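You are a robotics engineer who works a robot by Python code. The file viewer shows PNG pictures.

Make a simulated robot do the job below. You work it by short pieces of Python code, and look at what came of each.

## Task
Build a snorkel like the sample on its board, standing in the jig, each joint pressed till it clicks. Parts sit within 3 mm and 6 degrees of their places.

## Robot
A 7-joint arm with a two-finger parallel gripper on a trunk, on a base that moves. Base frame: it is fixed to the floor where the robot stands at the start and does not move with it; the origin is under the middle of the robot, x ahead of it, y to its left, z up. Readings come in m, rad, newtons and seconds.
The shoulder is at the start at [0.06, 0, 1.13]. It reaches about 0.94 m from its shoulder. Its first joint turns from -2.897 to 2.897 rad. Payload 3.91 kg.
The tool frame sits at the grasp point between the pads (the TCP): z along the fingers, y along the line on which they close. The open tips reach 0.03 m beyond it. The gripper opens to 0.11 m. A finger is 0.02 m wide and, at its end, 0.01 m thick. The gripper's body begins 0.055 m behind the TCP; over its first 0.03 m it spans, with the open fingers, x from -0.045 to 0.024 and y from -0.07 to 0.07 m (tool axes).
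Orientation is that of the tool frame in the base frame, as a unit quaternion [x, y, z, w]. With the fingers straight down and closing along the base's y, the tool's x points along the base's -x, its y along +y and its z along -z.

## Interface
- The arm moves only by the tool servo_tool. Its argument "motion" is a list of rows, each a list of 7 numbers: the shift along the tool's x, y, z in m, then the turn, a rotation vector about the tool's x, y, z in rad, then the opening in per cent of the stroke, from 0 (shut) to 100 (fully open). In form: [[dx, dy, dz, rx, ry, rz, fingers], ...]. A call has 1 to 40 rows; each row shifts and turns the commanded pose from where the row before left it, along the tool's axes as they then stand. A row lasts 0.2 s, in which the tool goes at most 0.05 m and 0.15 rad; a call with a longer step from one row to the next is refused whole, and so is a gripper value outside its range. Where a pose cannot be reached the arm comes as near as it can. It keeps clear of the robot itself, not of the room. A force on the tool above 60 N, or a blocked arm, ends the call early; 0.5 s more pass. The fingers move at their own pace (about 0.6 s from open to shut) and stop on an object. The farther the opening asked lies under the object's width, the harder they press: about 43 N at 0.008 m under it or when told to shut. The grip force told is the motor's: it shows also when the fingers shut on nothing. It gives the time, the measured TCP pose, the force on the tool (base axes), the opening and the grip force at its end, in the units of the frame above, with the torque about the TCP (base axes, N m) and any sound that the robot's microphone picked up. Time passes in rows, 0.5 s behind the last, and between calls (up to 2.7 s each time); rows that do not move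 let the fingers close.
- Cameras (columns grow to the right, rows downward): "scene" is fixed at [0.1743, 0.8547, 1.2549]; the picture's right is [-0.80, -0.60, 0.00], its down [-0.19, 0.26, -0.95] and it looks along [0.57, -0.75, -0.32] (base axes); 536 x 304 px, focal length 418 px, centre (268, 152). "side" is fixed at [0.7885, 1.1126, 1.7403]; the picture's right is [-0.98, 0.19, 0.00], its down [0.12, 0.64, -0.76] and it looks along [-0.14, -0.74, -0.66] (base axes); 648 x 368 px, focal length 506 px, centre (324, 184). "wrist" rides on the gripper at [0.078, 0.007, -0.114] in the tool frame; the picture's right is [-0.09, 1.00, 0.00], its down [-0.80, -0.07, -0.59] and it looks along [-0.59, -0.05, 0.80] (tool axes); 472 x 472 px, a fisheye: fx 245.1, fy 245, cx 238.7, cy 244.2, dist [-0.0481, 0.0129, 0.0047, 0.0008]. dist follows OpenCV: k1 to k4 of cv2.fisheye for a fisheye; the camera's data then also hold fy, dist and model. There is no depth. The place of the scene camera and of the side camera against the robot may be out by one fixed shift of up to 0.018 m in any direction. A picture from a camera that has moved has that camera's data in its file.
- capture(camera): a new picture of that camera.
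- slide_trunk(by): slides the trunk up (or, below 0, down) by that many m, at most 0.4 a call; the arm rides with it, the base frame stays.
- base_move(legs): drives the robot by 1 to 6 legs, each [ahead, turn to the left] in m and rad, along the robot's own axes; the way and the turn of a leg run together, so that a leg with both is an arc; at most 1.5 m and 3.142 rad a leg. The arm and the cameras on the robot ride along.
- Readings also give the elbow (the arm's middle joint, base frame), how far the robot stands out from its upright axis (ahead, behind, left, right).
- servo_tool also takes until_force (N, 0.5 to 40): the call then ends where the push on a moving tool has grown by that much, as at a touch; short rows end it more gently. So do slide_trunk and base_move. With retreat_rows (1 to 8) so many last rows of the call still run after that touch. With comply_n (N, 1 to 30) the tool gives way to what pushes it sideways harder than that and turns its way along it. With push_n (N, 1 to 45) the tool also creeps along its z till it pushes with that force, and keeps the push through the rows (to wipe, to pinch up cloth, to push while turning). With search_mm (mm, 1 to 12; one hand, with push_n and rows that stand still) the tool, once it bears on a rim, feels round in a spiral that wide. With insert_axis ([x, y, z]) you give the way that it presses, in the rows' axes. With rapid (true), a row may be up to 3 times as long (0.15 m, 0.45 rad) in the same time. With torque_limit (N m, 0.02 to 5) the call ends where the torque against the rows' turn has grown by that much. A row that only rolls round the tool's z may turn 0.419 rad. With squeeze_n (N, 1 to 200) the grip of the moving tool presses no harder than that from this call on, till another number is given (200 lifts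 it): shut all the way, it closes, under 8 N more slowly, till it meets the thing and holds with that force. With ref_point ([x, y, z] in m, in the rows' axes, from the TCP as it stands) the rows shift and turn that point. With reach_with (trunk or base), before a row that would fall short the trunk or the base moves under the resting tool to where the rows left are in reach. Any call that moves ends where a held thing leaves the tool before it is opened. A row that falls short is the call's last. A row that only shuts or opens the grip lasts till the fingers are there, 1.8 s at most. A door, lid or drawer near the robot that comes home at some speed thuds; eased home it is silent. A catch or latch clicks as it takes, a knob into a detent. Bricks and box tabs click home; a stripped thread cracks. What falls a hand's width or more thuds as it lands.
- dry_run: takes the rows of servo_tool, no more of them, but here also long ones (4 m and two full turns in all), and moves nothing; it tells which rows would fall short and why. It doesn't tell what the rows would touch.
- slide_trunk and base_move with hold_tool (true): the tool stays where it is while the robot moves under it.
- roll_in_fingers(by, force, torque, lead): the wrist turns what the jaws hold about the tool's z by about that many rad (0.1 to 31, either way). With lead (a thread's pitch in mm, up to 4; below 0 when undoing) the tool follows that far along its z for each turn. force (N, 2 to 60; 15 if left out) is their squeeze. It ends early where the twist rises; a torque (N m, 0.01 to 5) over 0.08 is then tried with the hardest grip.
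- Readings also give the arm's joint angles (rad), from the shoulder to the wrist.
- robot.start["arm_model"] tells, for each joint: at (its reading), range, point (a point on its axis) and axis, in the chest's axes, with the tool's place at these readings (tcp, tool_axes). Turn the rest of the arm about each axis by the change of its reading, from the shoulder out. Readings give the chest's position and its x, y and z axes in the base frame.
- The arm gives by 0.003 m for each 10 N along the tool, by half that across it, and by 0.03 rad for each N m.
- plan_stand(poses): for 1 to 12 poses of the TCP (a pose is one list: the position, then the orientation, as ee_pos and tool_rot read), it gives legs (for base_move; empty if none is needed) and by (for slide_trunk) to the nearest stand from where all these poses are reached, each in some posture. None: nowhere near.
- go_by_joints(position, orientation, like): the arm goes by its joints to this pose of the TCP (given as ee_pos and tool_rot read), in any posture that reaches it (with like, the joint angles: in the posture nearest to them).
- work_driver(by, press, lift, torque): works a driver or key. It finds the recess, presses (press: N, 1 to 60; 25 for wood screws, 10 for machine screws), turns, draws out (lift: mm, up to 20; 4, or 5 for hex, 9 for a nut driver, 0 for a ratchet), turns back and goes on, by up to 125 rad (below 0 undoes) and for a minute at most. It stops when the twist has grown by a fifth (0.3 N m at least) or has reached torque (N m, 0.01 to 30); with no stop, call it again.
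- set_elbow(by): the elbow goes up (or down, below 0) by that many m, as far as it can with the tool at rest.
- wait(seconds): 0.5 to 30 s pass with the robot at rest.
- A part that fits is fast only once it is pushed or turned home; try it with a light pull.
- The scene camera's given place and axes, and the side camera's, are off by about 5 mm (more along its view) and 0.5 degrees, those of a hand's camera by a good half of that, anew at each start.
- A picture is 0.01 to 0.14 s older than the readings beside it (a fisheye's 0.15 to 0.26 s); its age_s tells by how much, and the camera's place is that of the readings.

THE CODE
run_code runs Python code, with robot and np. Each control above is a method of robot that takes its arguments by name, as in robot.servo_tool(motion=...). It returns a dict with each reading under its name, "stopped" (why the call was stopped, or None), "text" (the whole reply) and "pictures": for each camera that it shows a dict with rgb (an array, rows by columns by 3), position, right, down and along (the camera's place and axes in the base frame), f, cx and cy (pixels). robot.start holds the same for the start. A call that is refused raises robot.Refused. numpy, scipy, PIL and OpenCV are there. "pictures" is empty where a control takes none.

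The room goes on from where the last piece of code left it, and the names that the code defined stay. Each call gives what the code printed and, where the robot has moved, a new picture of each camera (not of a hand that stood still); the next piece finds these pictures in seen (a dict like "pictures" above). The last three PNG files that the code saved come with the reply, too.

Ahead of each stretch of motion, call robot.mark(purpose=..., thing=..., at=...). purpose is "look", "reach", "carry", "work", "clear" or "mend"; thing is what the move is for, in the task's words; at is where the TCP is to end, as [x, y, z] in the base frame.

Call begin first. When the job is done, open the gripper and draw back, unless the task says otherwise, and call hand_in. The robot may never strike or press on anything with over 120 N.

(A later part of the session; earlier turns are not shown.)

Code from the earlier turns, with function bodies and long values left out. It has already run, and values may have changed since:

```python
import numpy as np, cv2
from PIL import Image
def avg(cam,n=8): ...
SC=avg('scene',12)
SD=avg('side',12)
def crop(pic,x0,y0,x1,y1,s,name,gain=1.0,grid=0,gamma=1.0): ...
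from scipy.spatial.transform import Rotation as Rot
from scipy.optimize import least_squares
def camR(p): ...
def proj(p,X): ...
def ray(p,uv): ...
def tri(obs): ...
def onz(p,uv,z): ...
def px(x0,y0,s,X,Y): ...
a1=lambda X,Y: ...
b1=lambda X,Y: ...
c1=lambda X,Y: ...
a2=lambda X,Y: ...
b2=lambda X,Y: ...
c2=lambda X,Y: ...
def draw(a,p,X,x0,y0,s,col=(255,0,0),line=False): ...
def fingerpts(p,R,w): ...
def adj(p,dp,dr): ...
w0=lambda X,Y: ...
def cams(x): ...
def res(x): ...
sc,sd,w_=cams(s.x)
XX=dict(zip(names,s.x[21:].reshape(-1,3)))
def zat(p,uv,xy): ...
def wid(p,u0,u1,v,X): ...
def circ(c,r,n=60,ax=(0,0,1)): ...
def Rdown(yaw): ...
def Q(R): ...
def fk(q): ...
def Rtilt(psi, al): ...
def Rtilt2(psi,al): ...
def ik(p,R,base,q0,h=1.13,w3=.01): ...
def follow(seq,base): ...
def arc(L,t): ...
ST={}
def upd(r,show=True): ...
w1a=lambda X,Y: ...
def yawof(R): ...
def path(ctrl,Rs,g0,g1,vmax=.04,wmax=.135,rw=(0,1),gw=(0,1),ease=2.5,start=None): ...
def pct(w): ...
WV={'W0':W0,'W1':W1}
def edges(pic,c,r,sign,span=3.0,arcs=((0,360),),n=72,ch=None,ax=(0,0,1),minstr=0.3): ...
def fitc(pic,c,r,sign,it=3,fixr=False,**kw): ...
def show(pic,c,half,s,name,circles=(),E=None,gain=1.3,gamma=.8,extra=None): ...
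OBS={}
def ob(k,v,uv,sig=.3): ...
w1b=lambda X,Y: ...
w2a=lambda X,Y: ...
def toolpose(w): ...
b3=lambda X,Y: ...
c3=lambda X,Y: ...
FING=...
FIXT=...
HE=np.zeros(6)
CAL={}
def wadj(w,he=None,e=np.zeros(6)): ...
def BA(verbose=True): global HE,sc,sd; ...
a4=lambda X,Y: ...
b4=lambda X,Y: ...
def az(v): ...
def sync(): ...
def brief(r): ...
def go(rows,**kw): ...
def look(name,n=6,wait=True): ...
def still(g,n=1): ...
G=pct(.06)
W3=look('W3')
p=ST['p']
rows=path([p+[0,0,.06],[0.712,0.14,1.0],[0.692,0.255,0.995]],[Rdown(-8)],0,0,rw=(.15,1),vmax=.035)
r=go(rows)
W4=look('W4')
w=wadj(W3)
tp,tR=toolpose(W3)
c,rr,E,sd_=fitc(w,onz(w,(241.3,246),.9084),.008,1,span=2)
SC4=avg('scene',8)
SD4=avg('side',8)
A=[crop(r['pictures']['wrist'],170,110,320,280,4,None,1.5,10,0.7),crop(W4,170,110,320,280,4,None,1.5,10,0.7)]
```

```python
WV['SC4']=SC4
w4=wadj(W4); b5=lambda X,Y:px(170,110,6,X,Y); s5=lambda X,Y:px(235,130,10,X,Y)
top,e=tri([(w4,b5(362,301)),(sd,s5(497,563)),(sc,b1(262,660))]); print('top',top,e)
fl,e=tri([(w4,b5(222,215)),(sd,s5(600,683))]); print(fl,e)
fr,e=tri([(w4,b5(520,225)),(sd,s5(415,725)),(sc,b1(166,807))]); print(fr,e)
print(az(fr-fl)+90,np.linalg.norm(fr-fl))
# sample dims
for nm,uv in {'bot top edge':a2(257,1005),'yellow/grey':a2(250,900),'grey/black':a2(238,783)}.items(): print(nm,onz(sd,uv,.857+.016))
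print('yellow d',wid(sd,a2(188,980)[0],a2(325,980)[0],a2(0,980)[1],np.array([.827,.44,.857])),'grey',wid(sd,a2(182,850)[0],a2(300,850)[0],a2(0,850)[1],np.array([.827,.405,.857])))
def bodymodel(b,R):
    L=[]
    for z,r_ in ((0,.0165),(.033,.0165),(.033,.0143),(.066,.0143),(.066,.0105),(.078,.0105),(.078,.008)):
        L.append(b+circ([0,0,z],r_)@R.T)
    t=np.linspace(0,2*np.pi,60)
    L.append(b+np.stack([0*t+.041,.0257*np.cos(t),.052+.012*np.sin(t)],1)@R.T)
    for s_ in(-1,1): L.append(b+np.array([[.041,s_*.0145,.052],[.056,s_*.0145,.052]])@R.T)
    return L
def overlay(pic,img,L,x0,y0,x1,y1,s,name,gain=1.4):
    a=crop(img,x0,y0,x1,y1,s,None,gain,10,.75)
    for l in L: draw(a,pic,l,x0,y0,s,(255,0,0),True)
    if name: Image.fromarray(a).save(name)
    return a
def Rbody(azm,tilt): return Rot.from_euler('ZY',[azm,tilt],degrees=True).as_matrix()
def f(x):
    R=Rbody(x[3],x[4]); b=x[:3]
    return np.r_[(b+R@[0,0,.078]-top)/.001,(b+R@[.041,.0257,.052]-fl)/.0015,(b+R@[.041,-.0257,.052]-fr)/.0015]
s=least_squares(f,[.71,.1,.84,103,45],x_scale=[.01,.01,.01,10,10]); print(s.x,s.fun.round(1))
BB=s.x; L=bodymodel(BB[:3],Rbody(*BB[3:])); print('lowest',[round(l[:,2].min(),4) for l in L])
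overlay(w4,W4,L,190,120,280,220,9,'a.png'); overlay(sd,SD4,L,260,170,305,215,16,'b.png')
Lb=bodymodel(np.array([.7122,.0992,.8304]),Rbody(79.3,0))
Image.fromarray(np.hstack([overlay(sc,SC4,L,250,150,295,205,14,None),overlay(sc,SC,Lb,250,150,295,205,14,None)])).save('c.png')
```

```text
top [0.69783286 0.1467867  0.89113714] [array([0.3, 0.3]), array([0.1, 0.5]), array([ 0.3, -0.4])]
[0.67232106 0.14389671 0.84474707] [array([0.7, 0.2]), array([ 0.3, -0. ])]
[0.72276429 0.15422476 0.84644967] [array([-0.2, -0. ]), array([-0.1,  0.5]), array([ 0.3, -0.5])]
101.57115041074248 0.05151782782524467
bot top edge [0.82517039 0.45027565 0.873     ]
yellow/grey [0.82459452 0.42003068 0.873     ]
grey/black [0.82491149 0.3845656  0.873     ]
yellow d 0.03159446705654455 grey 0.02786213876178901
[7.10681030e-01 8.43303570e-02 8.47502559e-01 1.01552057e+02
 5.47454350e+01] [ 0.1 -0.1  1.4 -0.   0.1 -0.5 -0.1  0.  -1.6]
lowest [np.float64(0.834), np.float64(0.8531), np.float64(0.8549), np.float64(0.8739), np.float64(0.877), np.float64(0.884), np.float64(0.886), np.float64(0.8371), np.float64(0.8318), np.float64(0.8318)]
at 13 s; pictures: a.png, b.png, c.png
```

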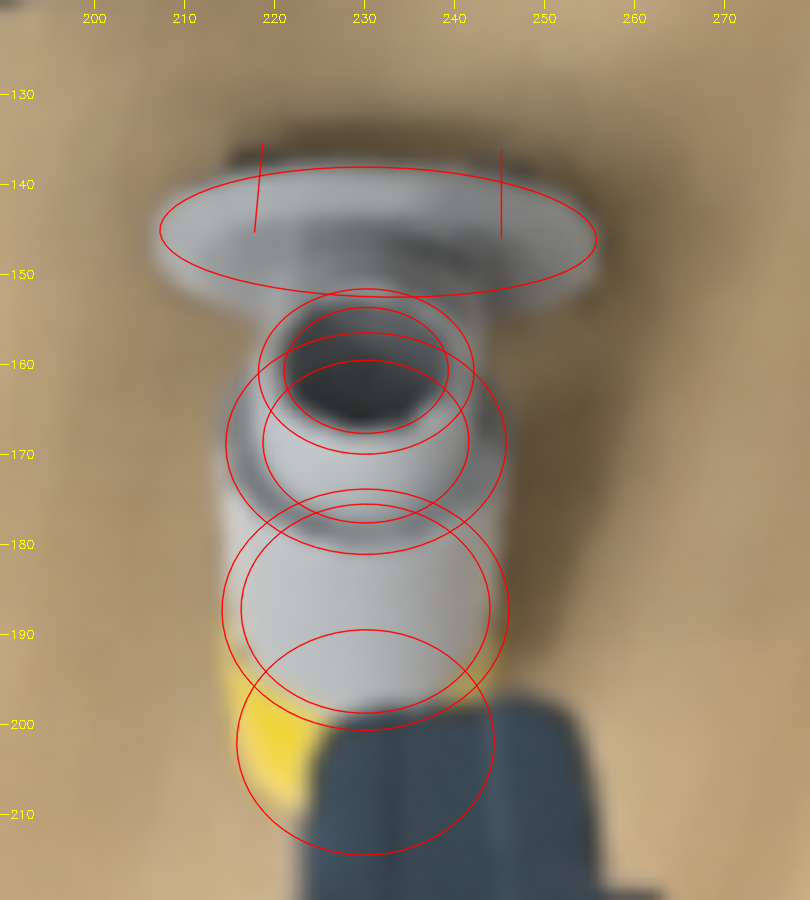

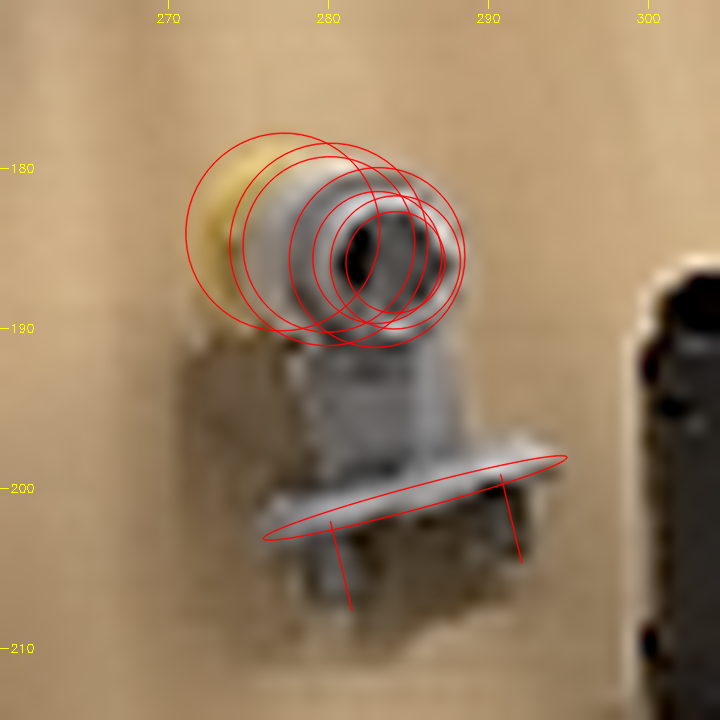

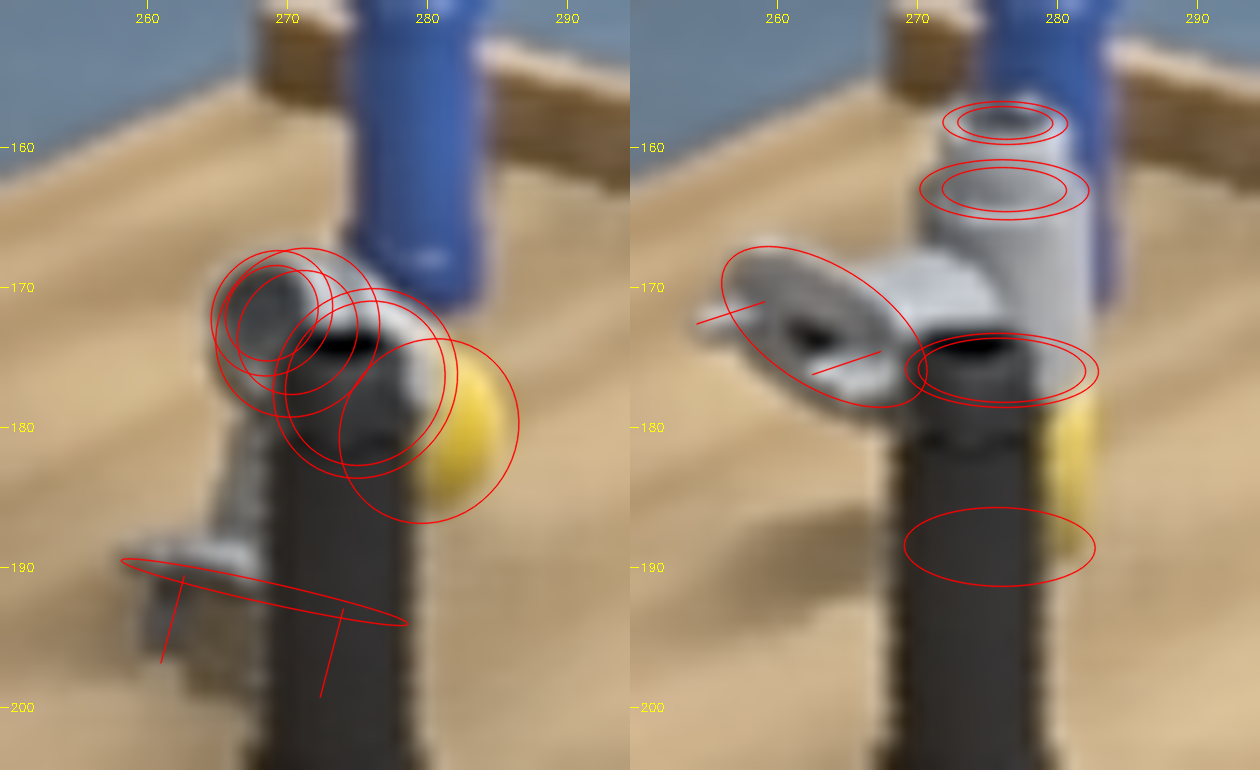

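```python
c4=lambda X,Y:px(197,0,9,X,Y)
ob('plate_fr','W4',c4(937,524),.6)
for k,v,uv in (('flextop','W3',(70.5,137)),('flextop','W4',(182,106.5))):
    c,rr,E,sd_=fitc(wadj(WV[v]),onz(wadj(WV[v]),uv,XX[k][2]),.008,1,span=2.5); print(k,v,c,rr,sd_,len(E)); ob(k,v,proj(wadj(WV[v]),c)[0],.35)
FING+=[('W3',(.01,-1,.0289),b5(276,486+60-60)),('W3',(.01,1,.0289),b5(558,460))] if False else []
BA(['flextop','bodytop','jigtop','plate_fr','plate_nr'])
Rb=Rbody(101.5,55); cB=BB[:3]+Rb@[0,0,.053]
Rg=Rtilt2(281.5,28); pg=cB-.015*Rg[:,2]
print(cB,pg,yawof(Rg))
robot.mark(purpose='mend',thing='snorkel mouthpiece body',at=pg.tolist())
sync()
rows=path([pg-.075*Rg[:,2],pg-.045*Rg[:,2]],[Rg],0,pct(.056),gw=(0,.5),vmax=.025)
print(len(rows),[round(x[6]) for x in rows])
r=go(rows)
W5=look('W5')
overlay(wadj(W5),W5,L,180,130,300,250,8,'a.png')
crop(W5,180,130,300,250,8,'b.png',1.4,10,.75)
```

```text
flextop W3 [0.65385953 0.18980378 0.91391279] 0.007969071416906469 0.16930013373926242 72
flextop W4 [0.65198684 0.18932852 0.91391279] 0.007899968070900806 0.05953503361041367 66
  out finger W1 [-0.33  1.45]
cost 19.8 173 HE [ 0.0007 -0.0009 -0.0008 -0.0019 -0.0005  0.0036] +- [0.0006 0.0004 0.0009 0.0018 0.0022 0.002 ] fing [ 0.001  -0.0001]
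jigtop [0.6757 0.3402 0.8696] [1.2 1.5 1.7]
plate_nr [0.6118 0.2645 0.8404] [0.8 0.8 1.3]
plate_fr [0.742  0.2654 0.8405] [0.6 0.8 1.4]
bodytop [0.7123 0.0991 0.9077] [0.4 0.5 1.2]
flextop [0.6524 0.1895 0.913 ] [0.5 0.4 1. ]
[0.70202546 0.12687385 0.87790211] [0.7006215  0.13377455 0.89114632] -78.50000000000001
7 [3, 16, 42, 51, 51, 51, 51]
{'stopped': None, 'clock': 15.2, 'ee_pos': [0.6974, 0.1556, 0.9316], 'force': [-0.5, 0.3, 0.2], 'ft_torque': [0.0, 0.03, 0.0], 'grip_width': 0.0565, 'gripper_force': 0.1, 'joint angles': [-0.354, 0.834, -0.719, 1.946, 0.058, 0.583, 1.677]}
  tool [0.6977 0.1558 0.9315] yaw -78.51 z [ 0.096  -0.4551 -0.8853]
mean force [0.42, 0.07, 0.06] grip 0.0565
at 16 s; pictures: scene, wrist, side, a.png, b.png
```

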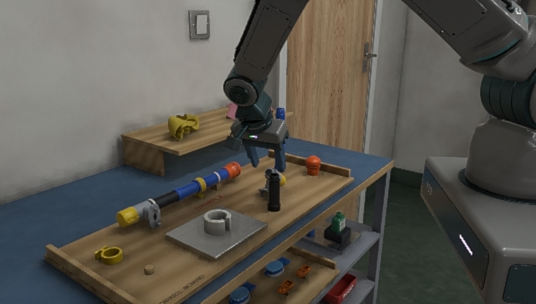

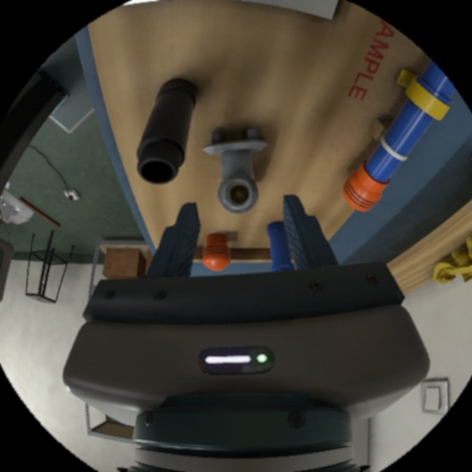

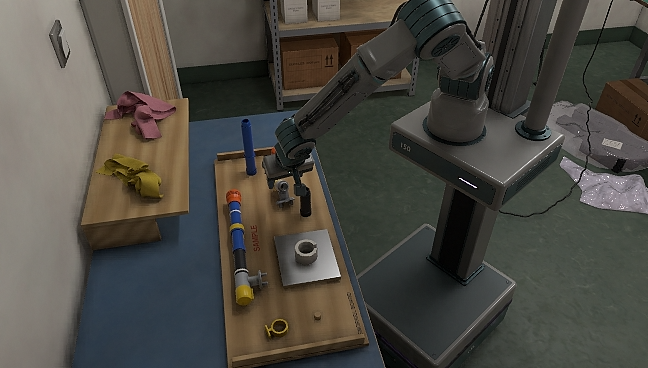

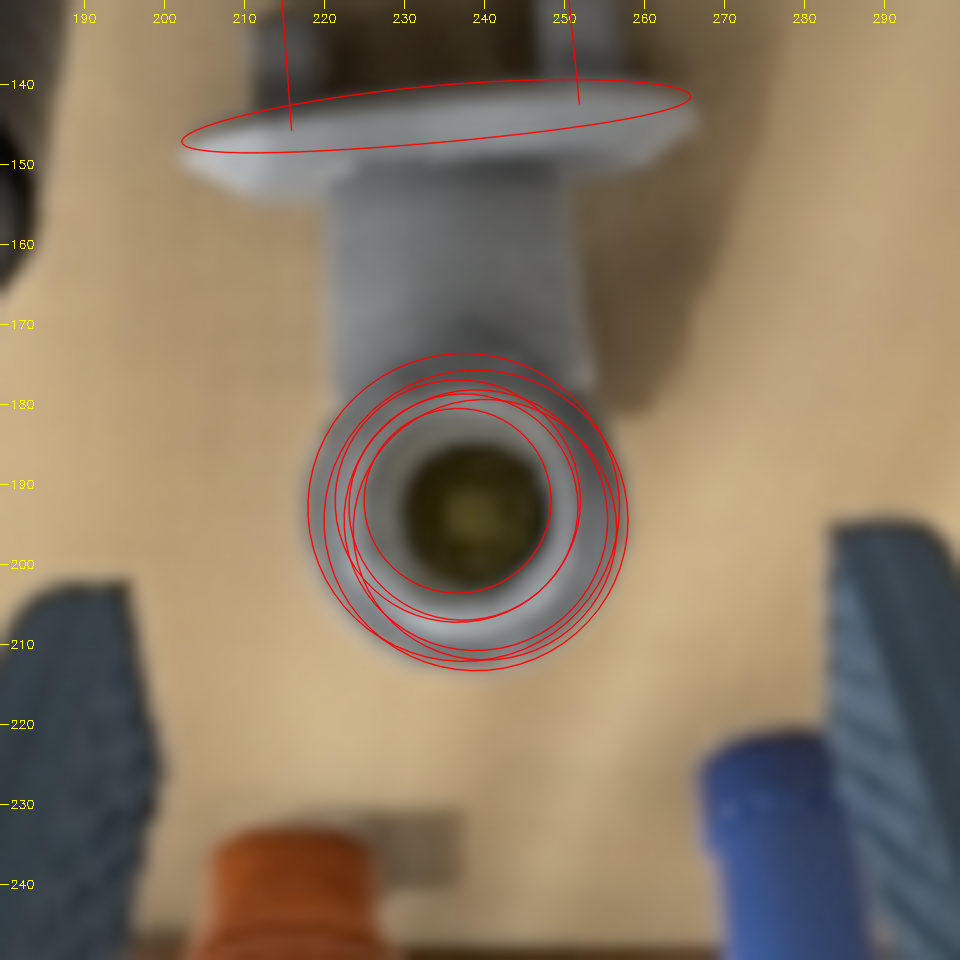

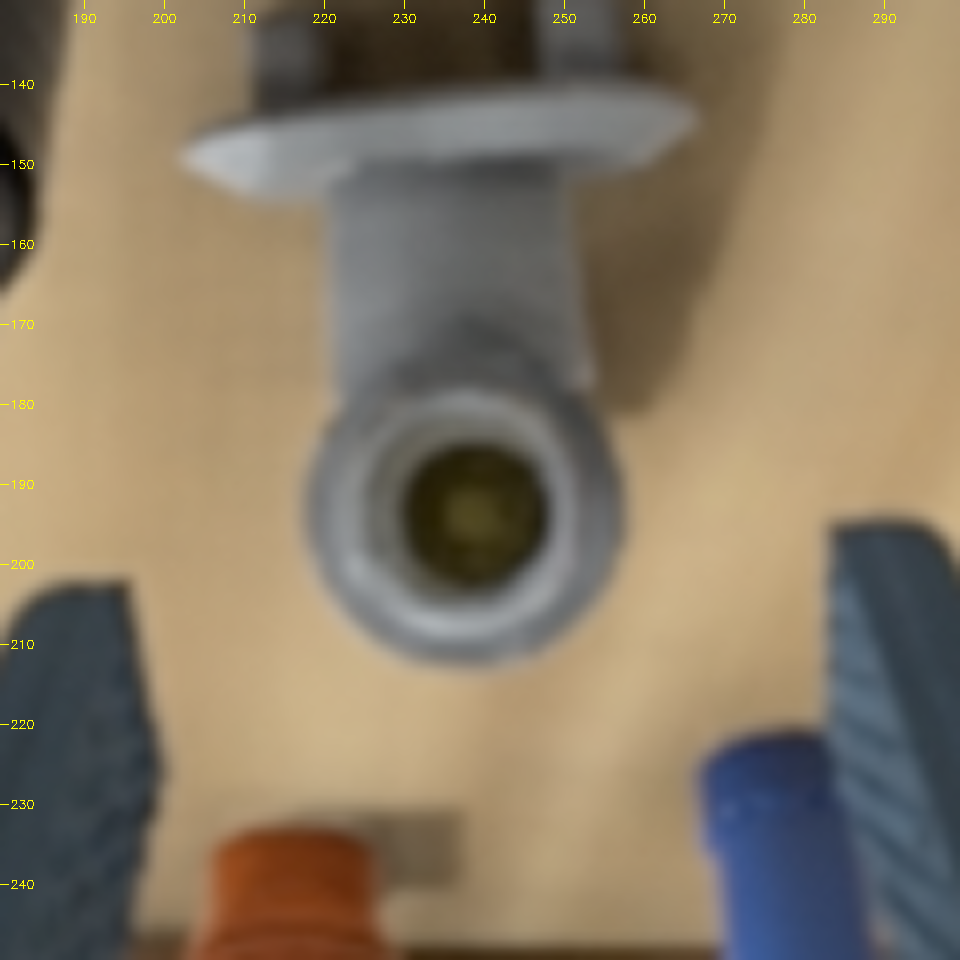

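```python
w5=wadj(W5)
top,e=tri([(w4,b5(362,301)),(sd,s5(497,563)),(sc,b1(262,660)),(w5,(236.6,193.2)),(w5,(236.6,193.2))]); print(top,e)
Rb=Rbody(101.5,55); cB=top+Rb@[0,0,.053-.078]; pg=cB-.015*Rg[:,2]; print(cB,pg)
robot.mark(purpose='mend',thing='snorkel mouthpiece body',at=pg.tolist())
G=pct(.056)
rows=path([pg],[Rg],G,G,vmax=.012)
r=go(rows+still(0,1),squeeze_n=25)
W6=look('W6',3)
r=robot.wait(seconds=1.0); brief(r)
W6b=look('W6b',3,False)
Image.fromarray(np.hstack([crop(W6,180,130,300,290,5,None,1.5,10,.7),crop(W6b,180,130,300,290,5,None,1.5,10,.7)])).save('a.png')
print(np.abs(W6['f32']-W6b['f32'])[150:260,200:280].mean())
```

```text
[0.6978844  0.14651744 0.89171097] [array([0.2, 0.7]), array([-0.,  0.]), array([ 0.3, -1. ]), array([-0.1, -1.9]), array([-0.1, -1.9])]
[0.70196722 0.12644976 0.87737156] [0.70056326 0.13335046 0.89061577]
{'stopped': None, 'clock': 18.6, 'ee_pos': [0.6977, 0.1313, 0.8906], 'force': [0.1, 0.1, -0.1], 'ft_torque': [-0.03, 0.0, -0.01], 'grip_width': 0.0294, 'gripper_force': 26.1, 'joint angles': [-0.288, 0.918, -0.682, 1.95, 0.077, 0.487, 1.658]}
  tool [0.7001 0.1312 0.8905] yaw -78.47 z [ 0.0969 -0.4657 -0.8796]
mean force [0.07, 0.13, -0.14] grip 0.0294
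{'stopped': None, 'clock': 20.1, 'ee_pos': [0.6977, 0.1314, 0.8906], 'force': [-0.8, 0.4, -0.9], 'ft_torque': [-0.03, 0.02, 0.04], 'grip_width': 0.0294, 'gripper_force': 25.9, 'joint angles': [-0.288, 0.918, -0.682, 1.95, 0.077, 0.487, 1.658]}
  >> mean force: [-0.31, -0.15, 0.54]
0.8639646464646465
at 20 s; pictures: scene, wrist, side, a.png
```

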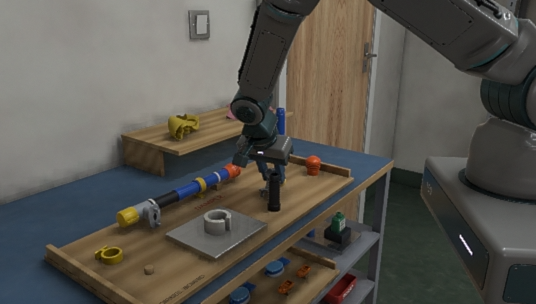

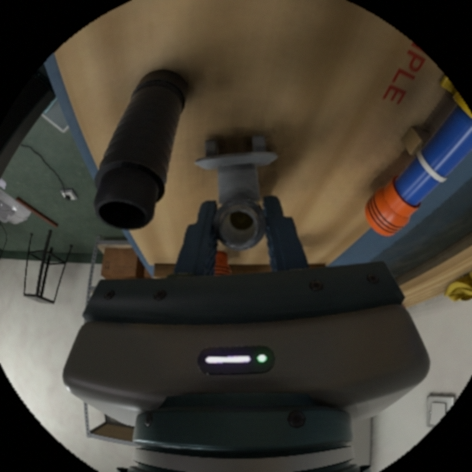

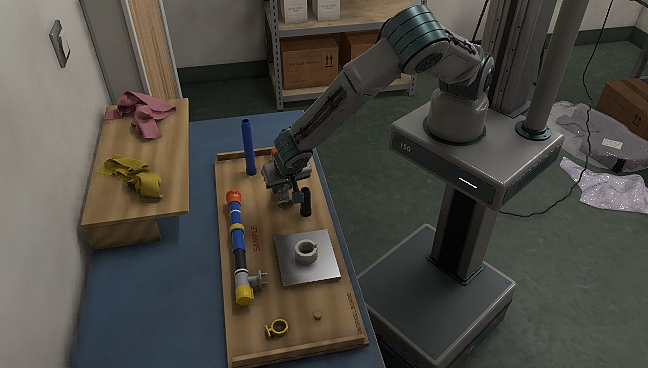

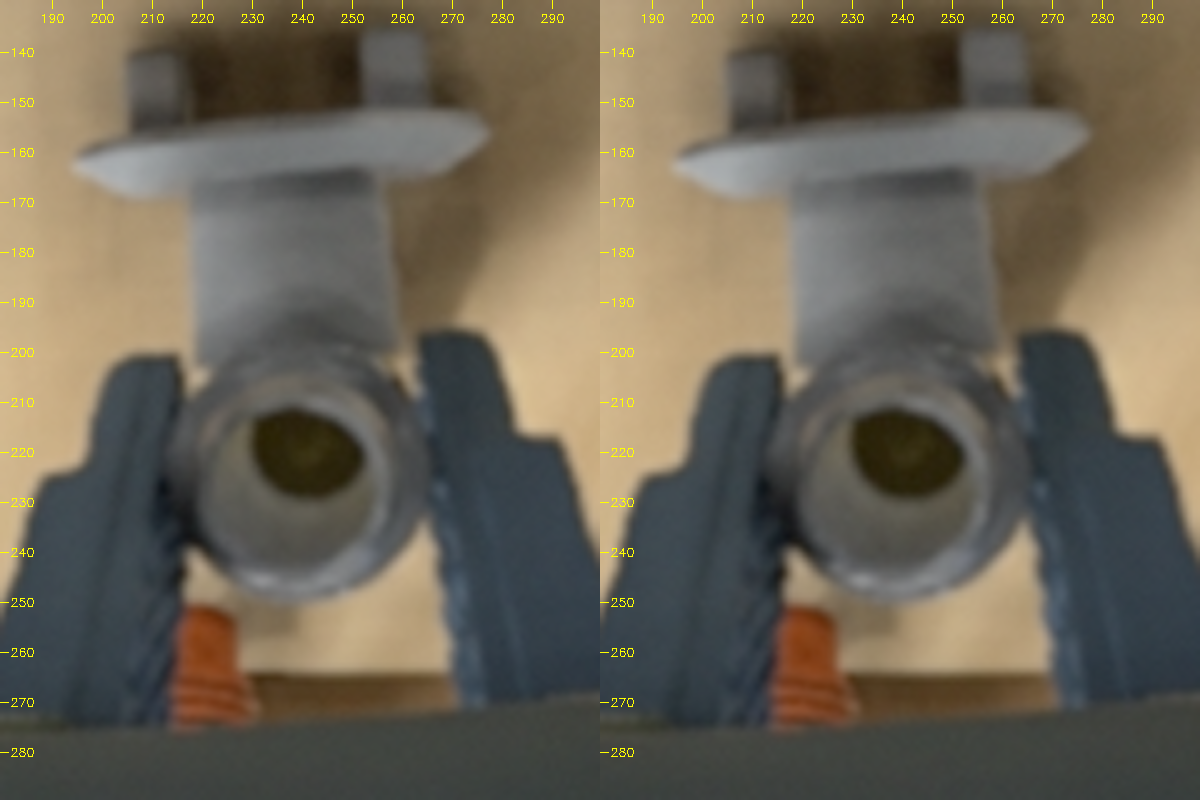

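```python
tp,tR=toolpose(W6b)
bB=top-Rb@[0,0,.078]
HB_R=tR.T@Rb; HB_p=tR.T@(bB-tp); print('body in tool',HB_p,HB_R[:,2])
def toolfor(b,R,HR,Hp):
    Rt=R@HR.T; return np.array(b)-Rt@Hp,Rt
p1,R1=toolfor([0.695,0.262,0.925],Rbody(178,0),HB_R,HB_p); print(p1,R1[:,2])
sync(); p=ST['p']
rows=path([p+[0,0,.06],[0.712,0.17,1.0],p1],[R1],0,0,rw=(.15,1),vmax=.025,wmax=.12)
Pi,Ri=ST['plan']
for a_,b_ in zip(Pi,Ri):
    M=np.vstack(bodymodel(a_+b_@HB_p,b_@HB_R)); d=np.hypot(np.linalg.norm(M[:,:2]-XX['flextop'][:2],axis=1)-.0135,np.maximum(0,M[:,2]-.914)); print(round(d.min(),3),end=' ')
print(len(rows),robot.dry_run(motion=rows)['text'])
robot.mark(purpose='carry',thing='snorkel mouthpiece body',at=toolfor([0.676,0.34,0.84],Rbody(180,0),HB_R,HB_p)[0].tolist())
r=go(rows)
W7=look('W7')
w=wadj(W7)
a=show(w,XX['jigtop'],50,10,'a.png',[(XX['jigtop'],.026),(XX['jigtop'],.0175)])
Image.fromarray(np.hstack([crop(W6,180,130,300,290,5,None,1.5,10,.7),crop(W7,180,130,300,290,5,None,1.5,10,.7)])).save('b.png')
```

```text
body in tool [-0.02203319  0.00065521  0.06136149] [ 0.44779153  0.0021893  -0.89413531]
[0.70274339 0.26092797 0.98973032] [-0.44744192  0.01782631 -0.89413531]
0.032 0.032 0.032 0.029 0.023 0.018 0.013 0.017 0.025 0.032 0.035 0.039 0.035 0.032 0.033 0.037 0.045 0.052 0.055 18 every row is in reach
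{'stopped': None, 'clock': 24.2, 'ee_pos': [0.7049, 0.2621, 0.9907], 'force': [0.1, 0.0, -0.2], 'ft_torque': [-0.02, -0.03, 0.04], 'grip_width': 0.0294, 'gripper_force': 25.8, 'joint angles': [0.248, 0.792, -0.014, 1.48, 0.168, 1.316, 0.251]}
  tool [0.7032 0.2608 0.9887] yaw -2.08 z [-0.449   0.0207 -0.8933]
mean force [-0.29, -0.05, -0.87] grip 0.0294
a.png origin 264 137 10
at 25 s; pictures: scene, wrist, side, a.png, b.png
```

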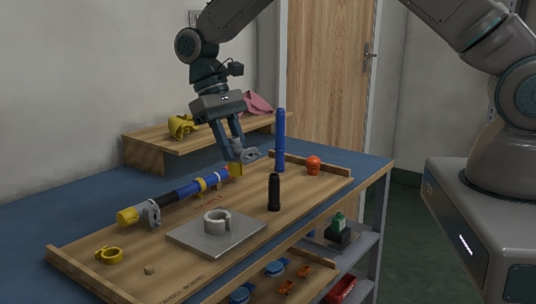

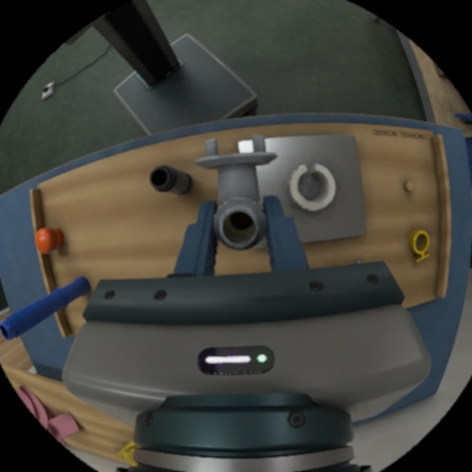

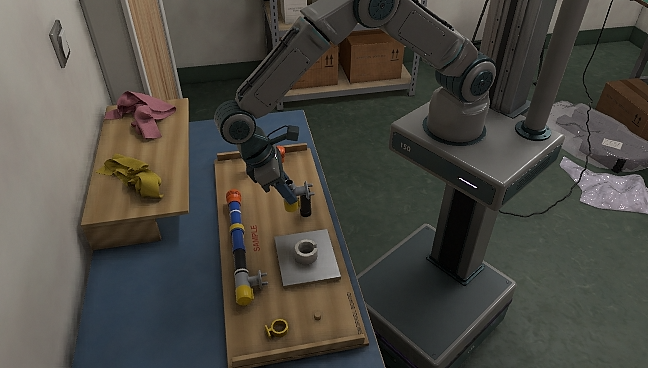

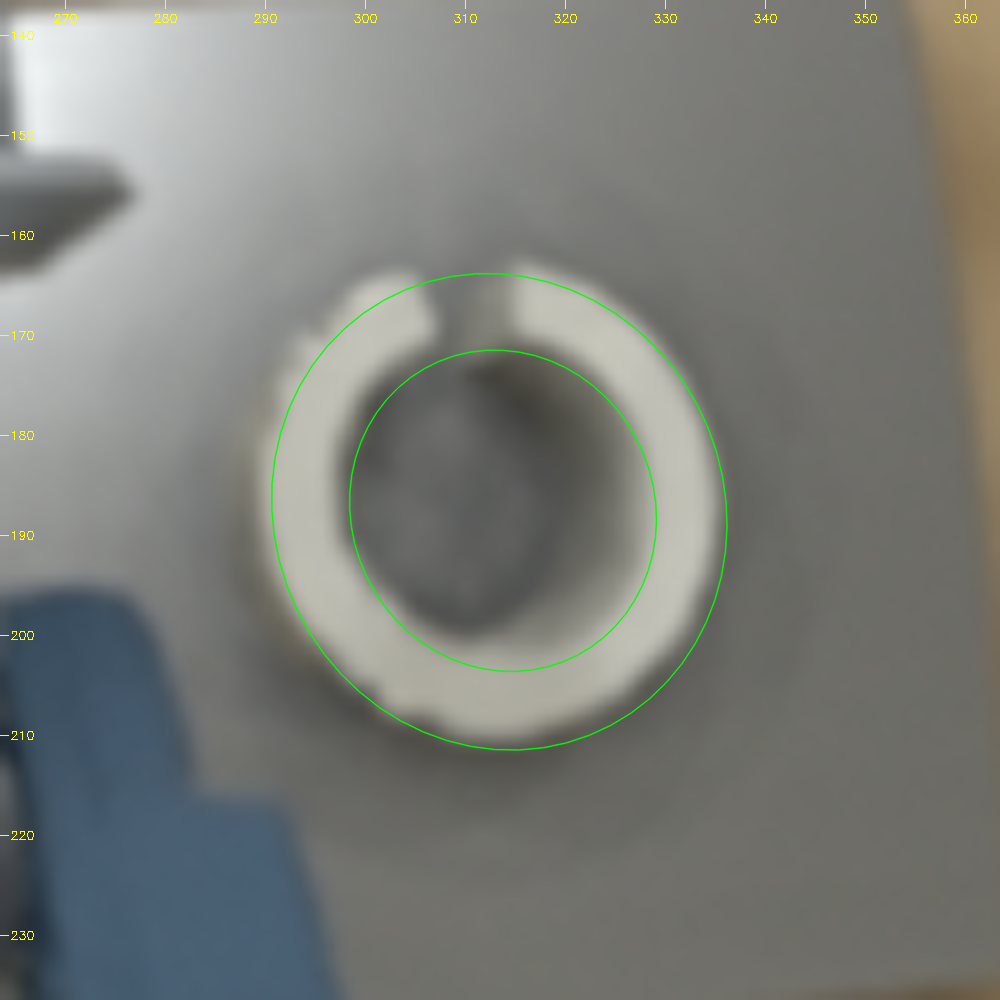

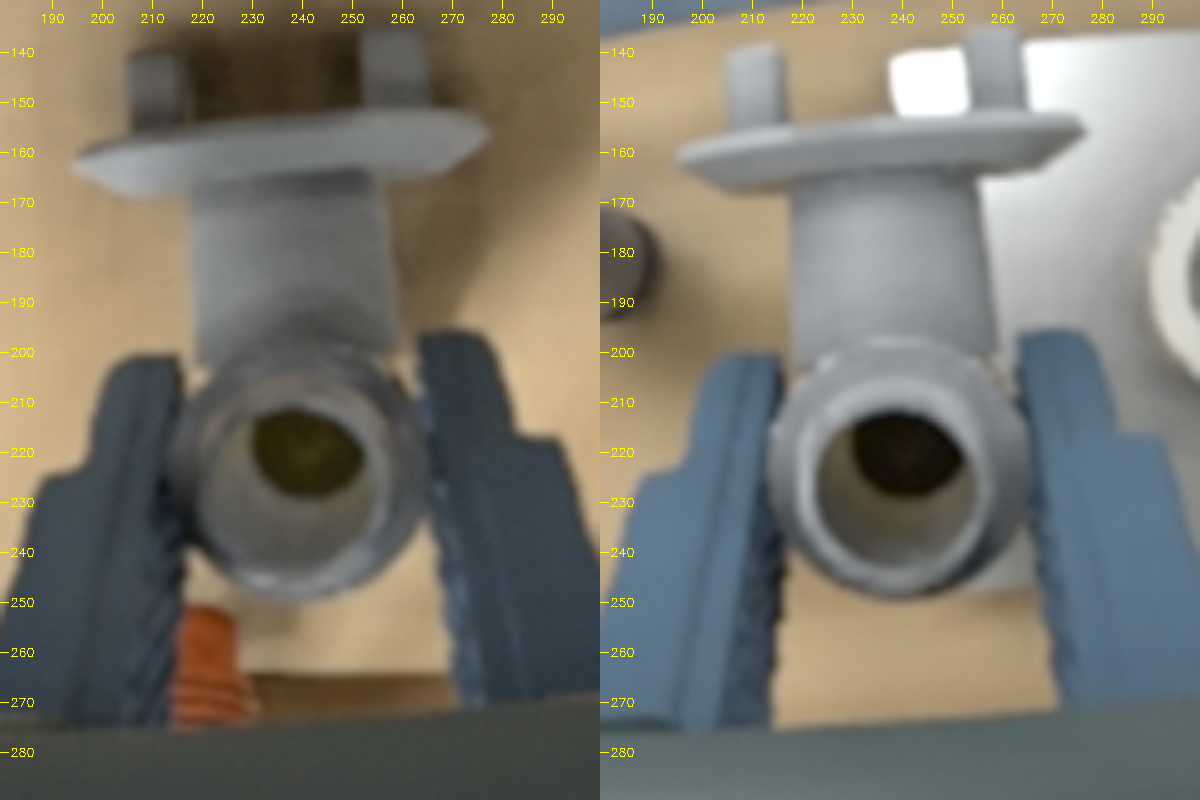

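```python
w7=wadj(W7); J=XX['jigtop']
c,rr,E,sd_=fitc(w7,J,.026,-1,span=2.5,arcs=((-30,160),(200,225))); print('outer',c,rr,sd_,len(E))
ci,ri,Ei,sd_=fitc(w7,c,.0175,1,span=2.5,arcs=((90,160),(200,330))); print('inner',ci,ri,sd_,len(Ei))
ob('jigtop','W7',proj(w7,(c+ci)/2)[0],.25)
cf,rr,E,sd_=fitc(w7,XX['flextop'],.008,1,span=2.5); print(cf,rr,sd_); ob('flextop','W7',proj(w7,cf)[0],.3)
a7=lambda X,Y:px(264,137,10,X,Y)
for uv in ((420,275),(438,332),(512,262),(513,325)): print(onz(w7,a7(*uv),J[2])-(c+ci)/2)
SC7=avg('scene',8); SD7=avg('side',8)
tp,tR=toolpose(W7)
def bodymodel(b,R):
    L=[]
    for z,r_ in ((0,.016),(.030,.016),(.066,.015),(.078,.0105),(.078,.008)):
        L.append(b+circ([0,0,z],r_)@R.T)
    t=np.linspace(0,2*np.pi,60)
    L.append(b+np.stack([0*t+.041,.0257*np.cos(t),.052+.012*np.sin(t)],1)@R.T)
    for s_ in(-1,1): L.append(b+np.array([[.041,s_*.0145,.052],[.056,s_*.0145,.052]])@R.T)
    return L
L=bodymodel(tp+tR@HB_p,tR@HB_R)
Image.fromarray(np.hstack([overlay(sc,SC7,L,220,130,270,185,12,None),overlay(sd,SD7,L,275,170,325,225,12,None)])).save('a.png')
overlay(w7,W7,L,185,125,290,260,8,'b.png',1.1)
a=crop(W7,335,115,460,280,7,None,1.2,10,.8); draw(a,w7,np.array(list(XX.values())),335,115,7); Image.fromarray(a).save('c.png')
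```

```text
outer [0.67387446 0.33912406 0.86963002] 0.02587221608167212 0.324799620933798 45
inner [0.67362188 0.33943378 0.86963002] 0.017726303613109194 0.28975940856264015 42
[0.65035207 0.18881234 0.91301951] 0.00836628048574577 0.560767357906414
[-0.02415882 -0.00534244  0.        ]
[-0.01777648 -0.00420291  0.        ]
[-0.02504957  0.00530625  0.        ]
[-0.01806385  0.00441345  0.        ]
at 25 s; pictures: a.png, b.png, c.png
```

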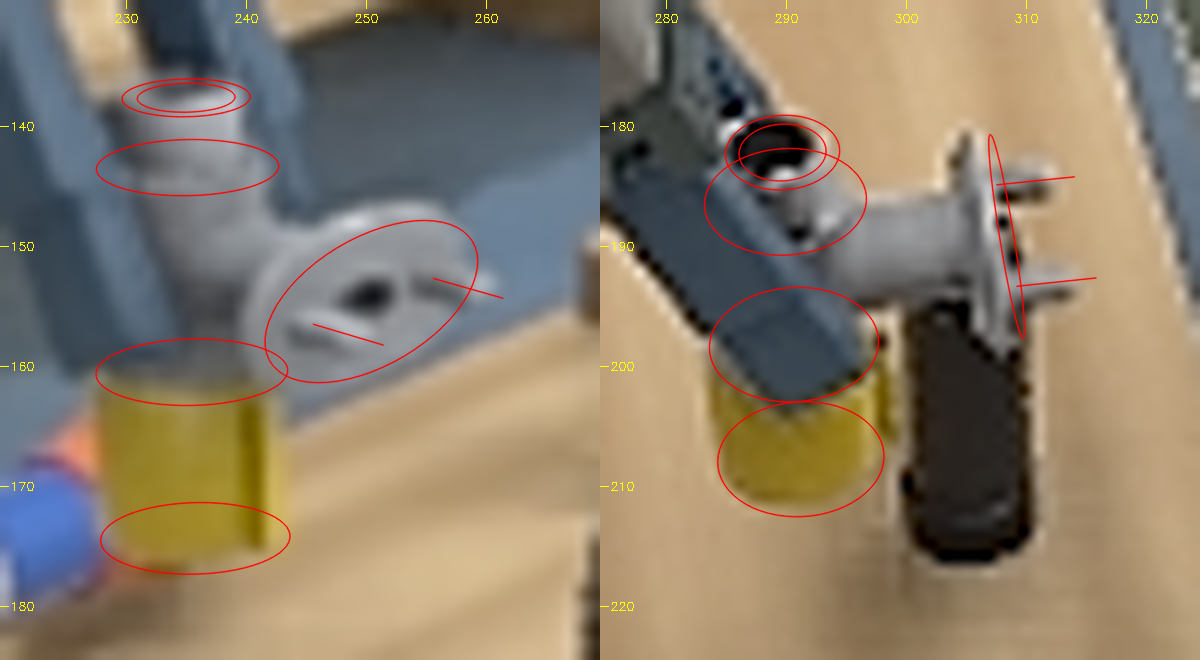

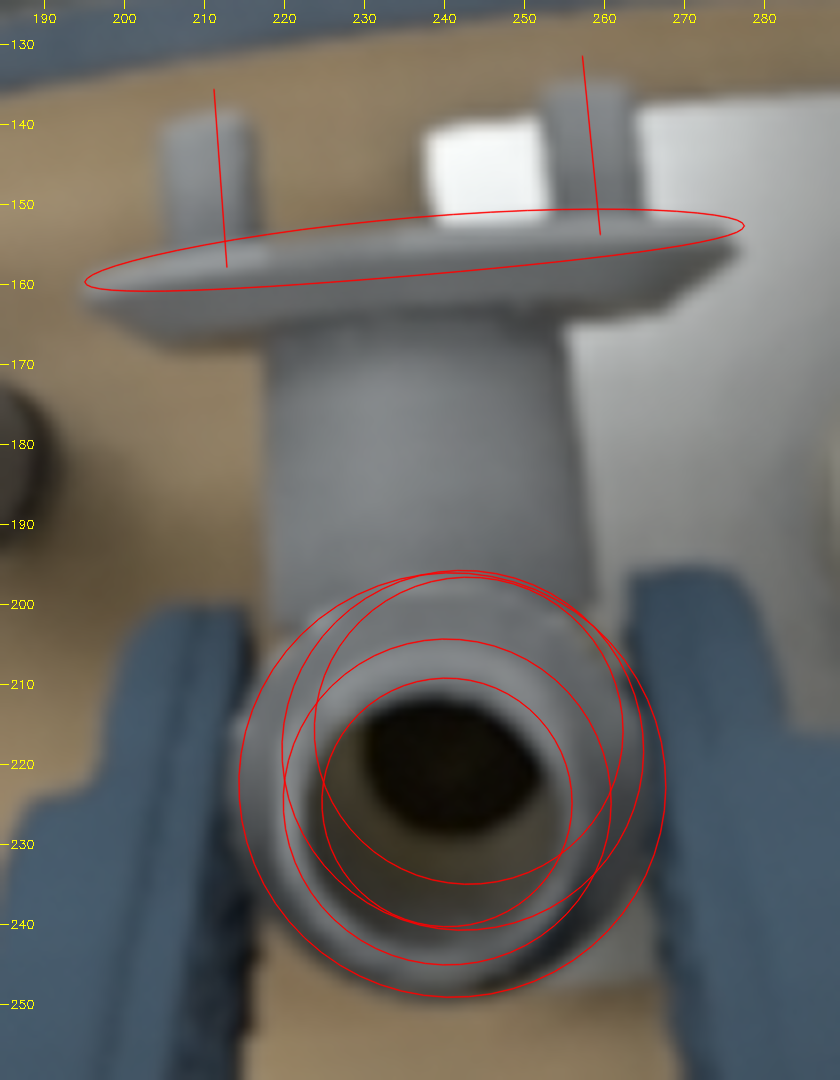

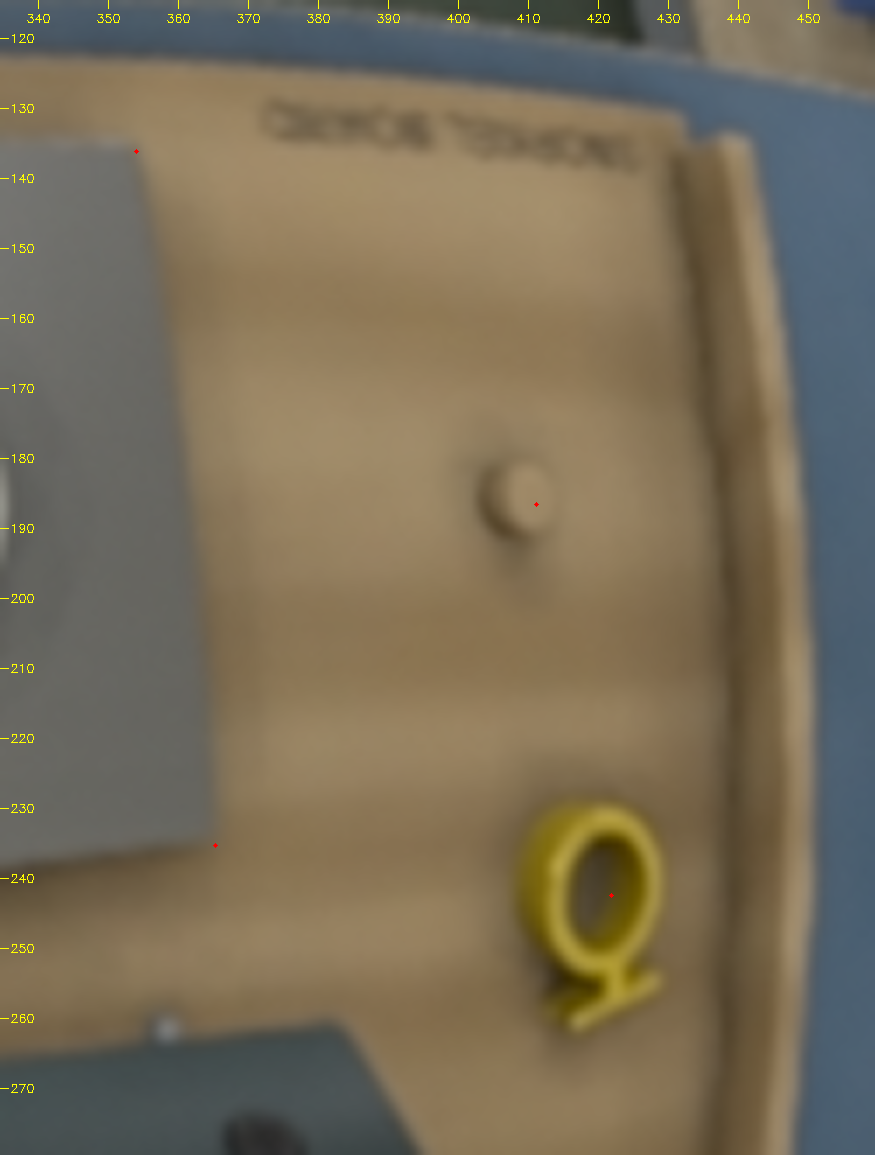

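```python
c7=lambda X,Y:px(335,115,7,X,Y)
ob('plate_nl','W7',c7(133,143),.6); ob('plate_fl','W7',c7(218,838),.6); ob('peg','W7',c7(527,496),.6)
ck,rr,E,sd_=fitc(w7,onz(w7,c7(606,890),XX['cliptop'][2]),.013,1,span=2); print(ck,rr,sd_); ob('cliptop','W7',proj(w7,ck)[0],.4)
import inspect
def BA(verbose=True):
    global HE,sc,sd
    ks=[k for k in OBS if len(OBS[k])>=2]; vs=sorted({v for k in ks for v in OBS[k] if v not in('SC','SD')})
    X0=np.array([XX[k] if k in XX else tri([({'SC':sc,'SD':sd}.get(v) or WV[v],o[0]) for v,o in OBS[k].items()])[0] for k in ks])
    n0=23+6*len(vs)
    def cm(x):
        d={'SC':adj(SC,x[0:3]+x[3:6],x[6:9]),'SD':adj(SD,x[0:3]+x[9:12],x[12:15])}
        for i,v in enumerate(vs): d[v]=wadj(WV[v],x[15:21],x[23+6*i:29+6*i])
        return d
    def f(x,det=False):
        d=cm(x); X=x[n0:].reshape(-1,3); r=[x[0:3]/.009,x[3:6]/.004,x[6:9]/.006,x[9:12]/.004,x[12:15]/.006,x[15:18]/.002,x[18:21]/.0035,x[21:23]/.0007,(x[23:n0].reshape(-1,6)/[.0007,.0007,.0007,.0012,.0012,.0012]).ravel()]
        for k,Xk in zip(ks,X):
            for v,(uv,sg) in OBS[k].items():
                e=(proj(d[v],Xk)[0]-uv)/sg; r.append(e)
                if det and np.abs(e).max()>2: print('  out',k,v,np.round(e*sg,2))
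        for v,X_,uv,sg in FIXT: r.append((proj(d[v],X_)[0]-uv)/sg)
        for v,(a,s_,w),uv in FING:
            p,R=toolpose(WV[v]); e=(proj(wadj(WV[v],x[15:21]),p+R@[a,s_*(w/2+x[21]),.03+x[22]])[0]-uv)/.5; r.append(e)
        zz=np.array([X[ks.index(k)][2] for k in ('plate_fl','plate_nl','plate_nr','plate_fr')]); r.append((zz-zz.mean())/.0005)
        return np.concatenate(r)
    s=least_squares(f,np.r_[np.zeros(n0),X0.ravel()],x_scale=.003,loss='soft_l1',f_scale=1.5,max_nfev=25)
    f(s.x,True); HE=s.x[15:21].copy(); d=cm(s.x); sc,sd=d['SC'],d['SD']; CAL.update(d)
    cov=np.sqrt(np.diag(np.linalg.inv(s.jac.T@s.jac)))
    print('cost',round(s.cost,1),len(s.fun),'HE',np.round(HE,4),'+-',np.round(cov[15:21],4),'fing',np.round(s.x[21:23],4))
    for i,v in enumerate(vs): print('  view',v,np.round(s.x[23+6*i:29+6*i]*1000,1))
    for k,Xk,c in zip(ks,s.x[n0:].reshape(-1,3),cov[n0:].reshape(-1,3)):
        XX[k]=Xk
        if verbose is True or (verbose and k in verbose): print(k,np.round(Xk,4),np.round(c*1000,1))
BA()
w7=wadj(W7); tp,tR=toolpose(W7)
def atdepth(w,uv,X): return w['position']+ray(w,uv)*np.linalg.norm(X-w['position'])
T_=atdepth(w7,(238.6,227.0),tp+tR@(HB_p+HB_R[:,2]*.078)); M_=atdepth(w7,(241.2,218.0),tp+tR@(HB_p+HB_R[:,2]*.026))
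u=tR.T@(T_-M_); u/=np.linalg.norm(u); u=.75*u+.25*HB_R[:,2]; u/=np.linalg.norm(u)
xa=HB_R[:,0]-u*(u@HB_R[:,0]); xa/=np.linalg.norm(xa)
HB_R2=np.stack([xa,np.cross(u,xa),u],1); HB_p2=tR.T@(T_-tp)-.078*u
print(HB_p,HB_p2,u,np.degrees(np.arccos(u@HB_R[:,2])))
J7=onz(w7,OBS['jigtop']['W7'][0],XX['jigtop'][2]); print('jig as seen here',J7)
```

```text
[0.75911776 0.51410177 0.8440379 ] 0.012640078408591972 0.14990183656154343
cost 20.7 191 HE [ 0.0007 -0.0008 -0.0009 -0.0005 -0.0011  0.002 ] +- [0.0006 0.0004 0.0009 0.002  0.0024 0.002 ] fing [ 0.0009 -0.0003]
  view W0 [ 0.5 -0.1  0.2 -0.  -0.7 -0.7]
  view W1 [-0.9  0.1 -0.  -0.   0.6  0.4]
  view W2 [ 0.1 -0.1 -0.1 -0.  -0.1 -0.1]
  view W3 [-0.6 -0.3  0.4 -0.1  0.3  0.1]
  view W4 [ 0.2  0.2 -0.1  0.1 -0.1  0.1]
  view W7 [ 1.   0.2 -0.2  0.2 -0.4  0.2]
jigtop [0.675  0.3393 0.8698] [0.7 0.8 1.5]
plate_fl [0.7391 0.4143 0.8411] [1.  1.1 1.5]
plate_nl [0.6102 0.4129 0.841 ] [1.  1.  1.4]
plate_nr [0.6114 0.264  0.8409] [0.8 0.8 1.4]
plate_fr [0.7414 0.2651 0.841 ] [0.7 0.8 1.4]
peg [0.6785 0.4985 0.8403] [1.1 1.3 1.7]
cliptop [0.7597 0.5144 0.8439] [1.1 1.3 1.7]
barreltop [7.7330e-01 1.0000e-03 1.0025e+00] [1.1 1.  1.6]
bodytop [0.712  0.099  0.9081] [0.5 0.6 1.3]
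flextop [0.6521 0.1892 0.9134] [0.5 0.5 1.1]
cap [ 0.6923 -0.0374  0.8662] [1.  1.2 1.7]
samplebot [0.8262 0.4484 0.8565] [1.5 1.7 2.2]
rail_r [ 0.8643 -0.0703  0.8527] [1.9 3.6 2.9]
[-0.02203319  0.00065521  0.06136149] [-0.02197099 -0.00020792  0.0612088 ] [ 0.43439803  0.00106449 -0.90072039] 0.8575598445325762
jig as seen here [0.67381615 0.33909816 0.86983309]
at 25 s; pictures: none, as the robot has not moved
```

```python
sync()
p2,R2=toolfor([0.6742,0.3392,0.878],Rbody(180.3,0),HB_R2,HB_p2)
rows=path([p2+[0,0,.035],p2],[R2],0,0,vmax=.02)
r=go(rows); print(p2,R2[:,2])
W8=look('W8'); w8=wadj(W8); tp,tR=toolpose(W8)
SC8=avg('scene',8); SD8=avg('side',8)
J=XX['jigtop']
L=bodymodel(tp+tR@HB_p2,tR@HB_R2); print('bottom',tp+tR@HB_p2,tR@HB_R2[:,2],az(tR@HB_R2[:,0]))
LJ=[circ(J,.0259),circ(J,.0177)]
Image.fromarray(np.hstack([overlay(sc,SC8,L[:2]+LJ,192,175,242,240,12,None),overlay(sd,SD8,L[:2]+LJ,282,205,332,270,12,None)])).save('a.png')
a=crop(W8,150,110,330,280,6,None,1.1,10,.8); draw(a,w8,LJ[0],150,110,6,(0,255,0),True); draw(a,w8,np.array(list(XX.values())),150,110,6); Image.fromarray(a).save('b.png')
```

```text
{'stopped': None, 'clock': 26.5, 'ee_pos': [0.6803, 0.3401, 0.9456], 'force': [-1.3, -0.1, -1.1], 'ft_torque': [0.0, -0.03, 0.01], 'grip_width': 0.0294, 'gripper_force': 26.0, 'joint angles': [0.122, 0.876, 0.021, 1.459, 0.187, 1.22, 0.342]}
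  tool [0.6806 0.3402 0.9438] yaw 0.24 z [-0.4352  0.001  -0.9003]
[0.68099854 0.3393711  0.94267639] [-0.43439798 -0.00108742 -0.90072039]
mean force [0.17, -0.5, -0.6] grip 0.0293
bottom [0.67388252 0.33976328 0.87953957] [ 5.77028111e-04 -1.59795886e-03  9.99998557e-01] -179.82896602417287
at 27 s; pictures: scene, wrist, side, a.png, b.png
```

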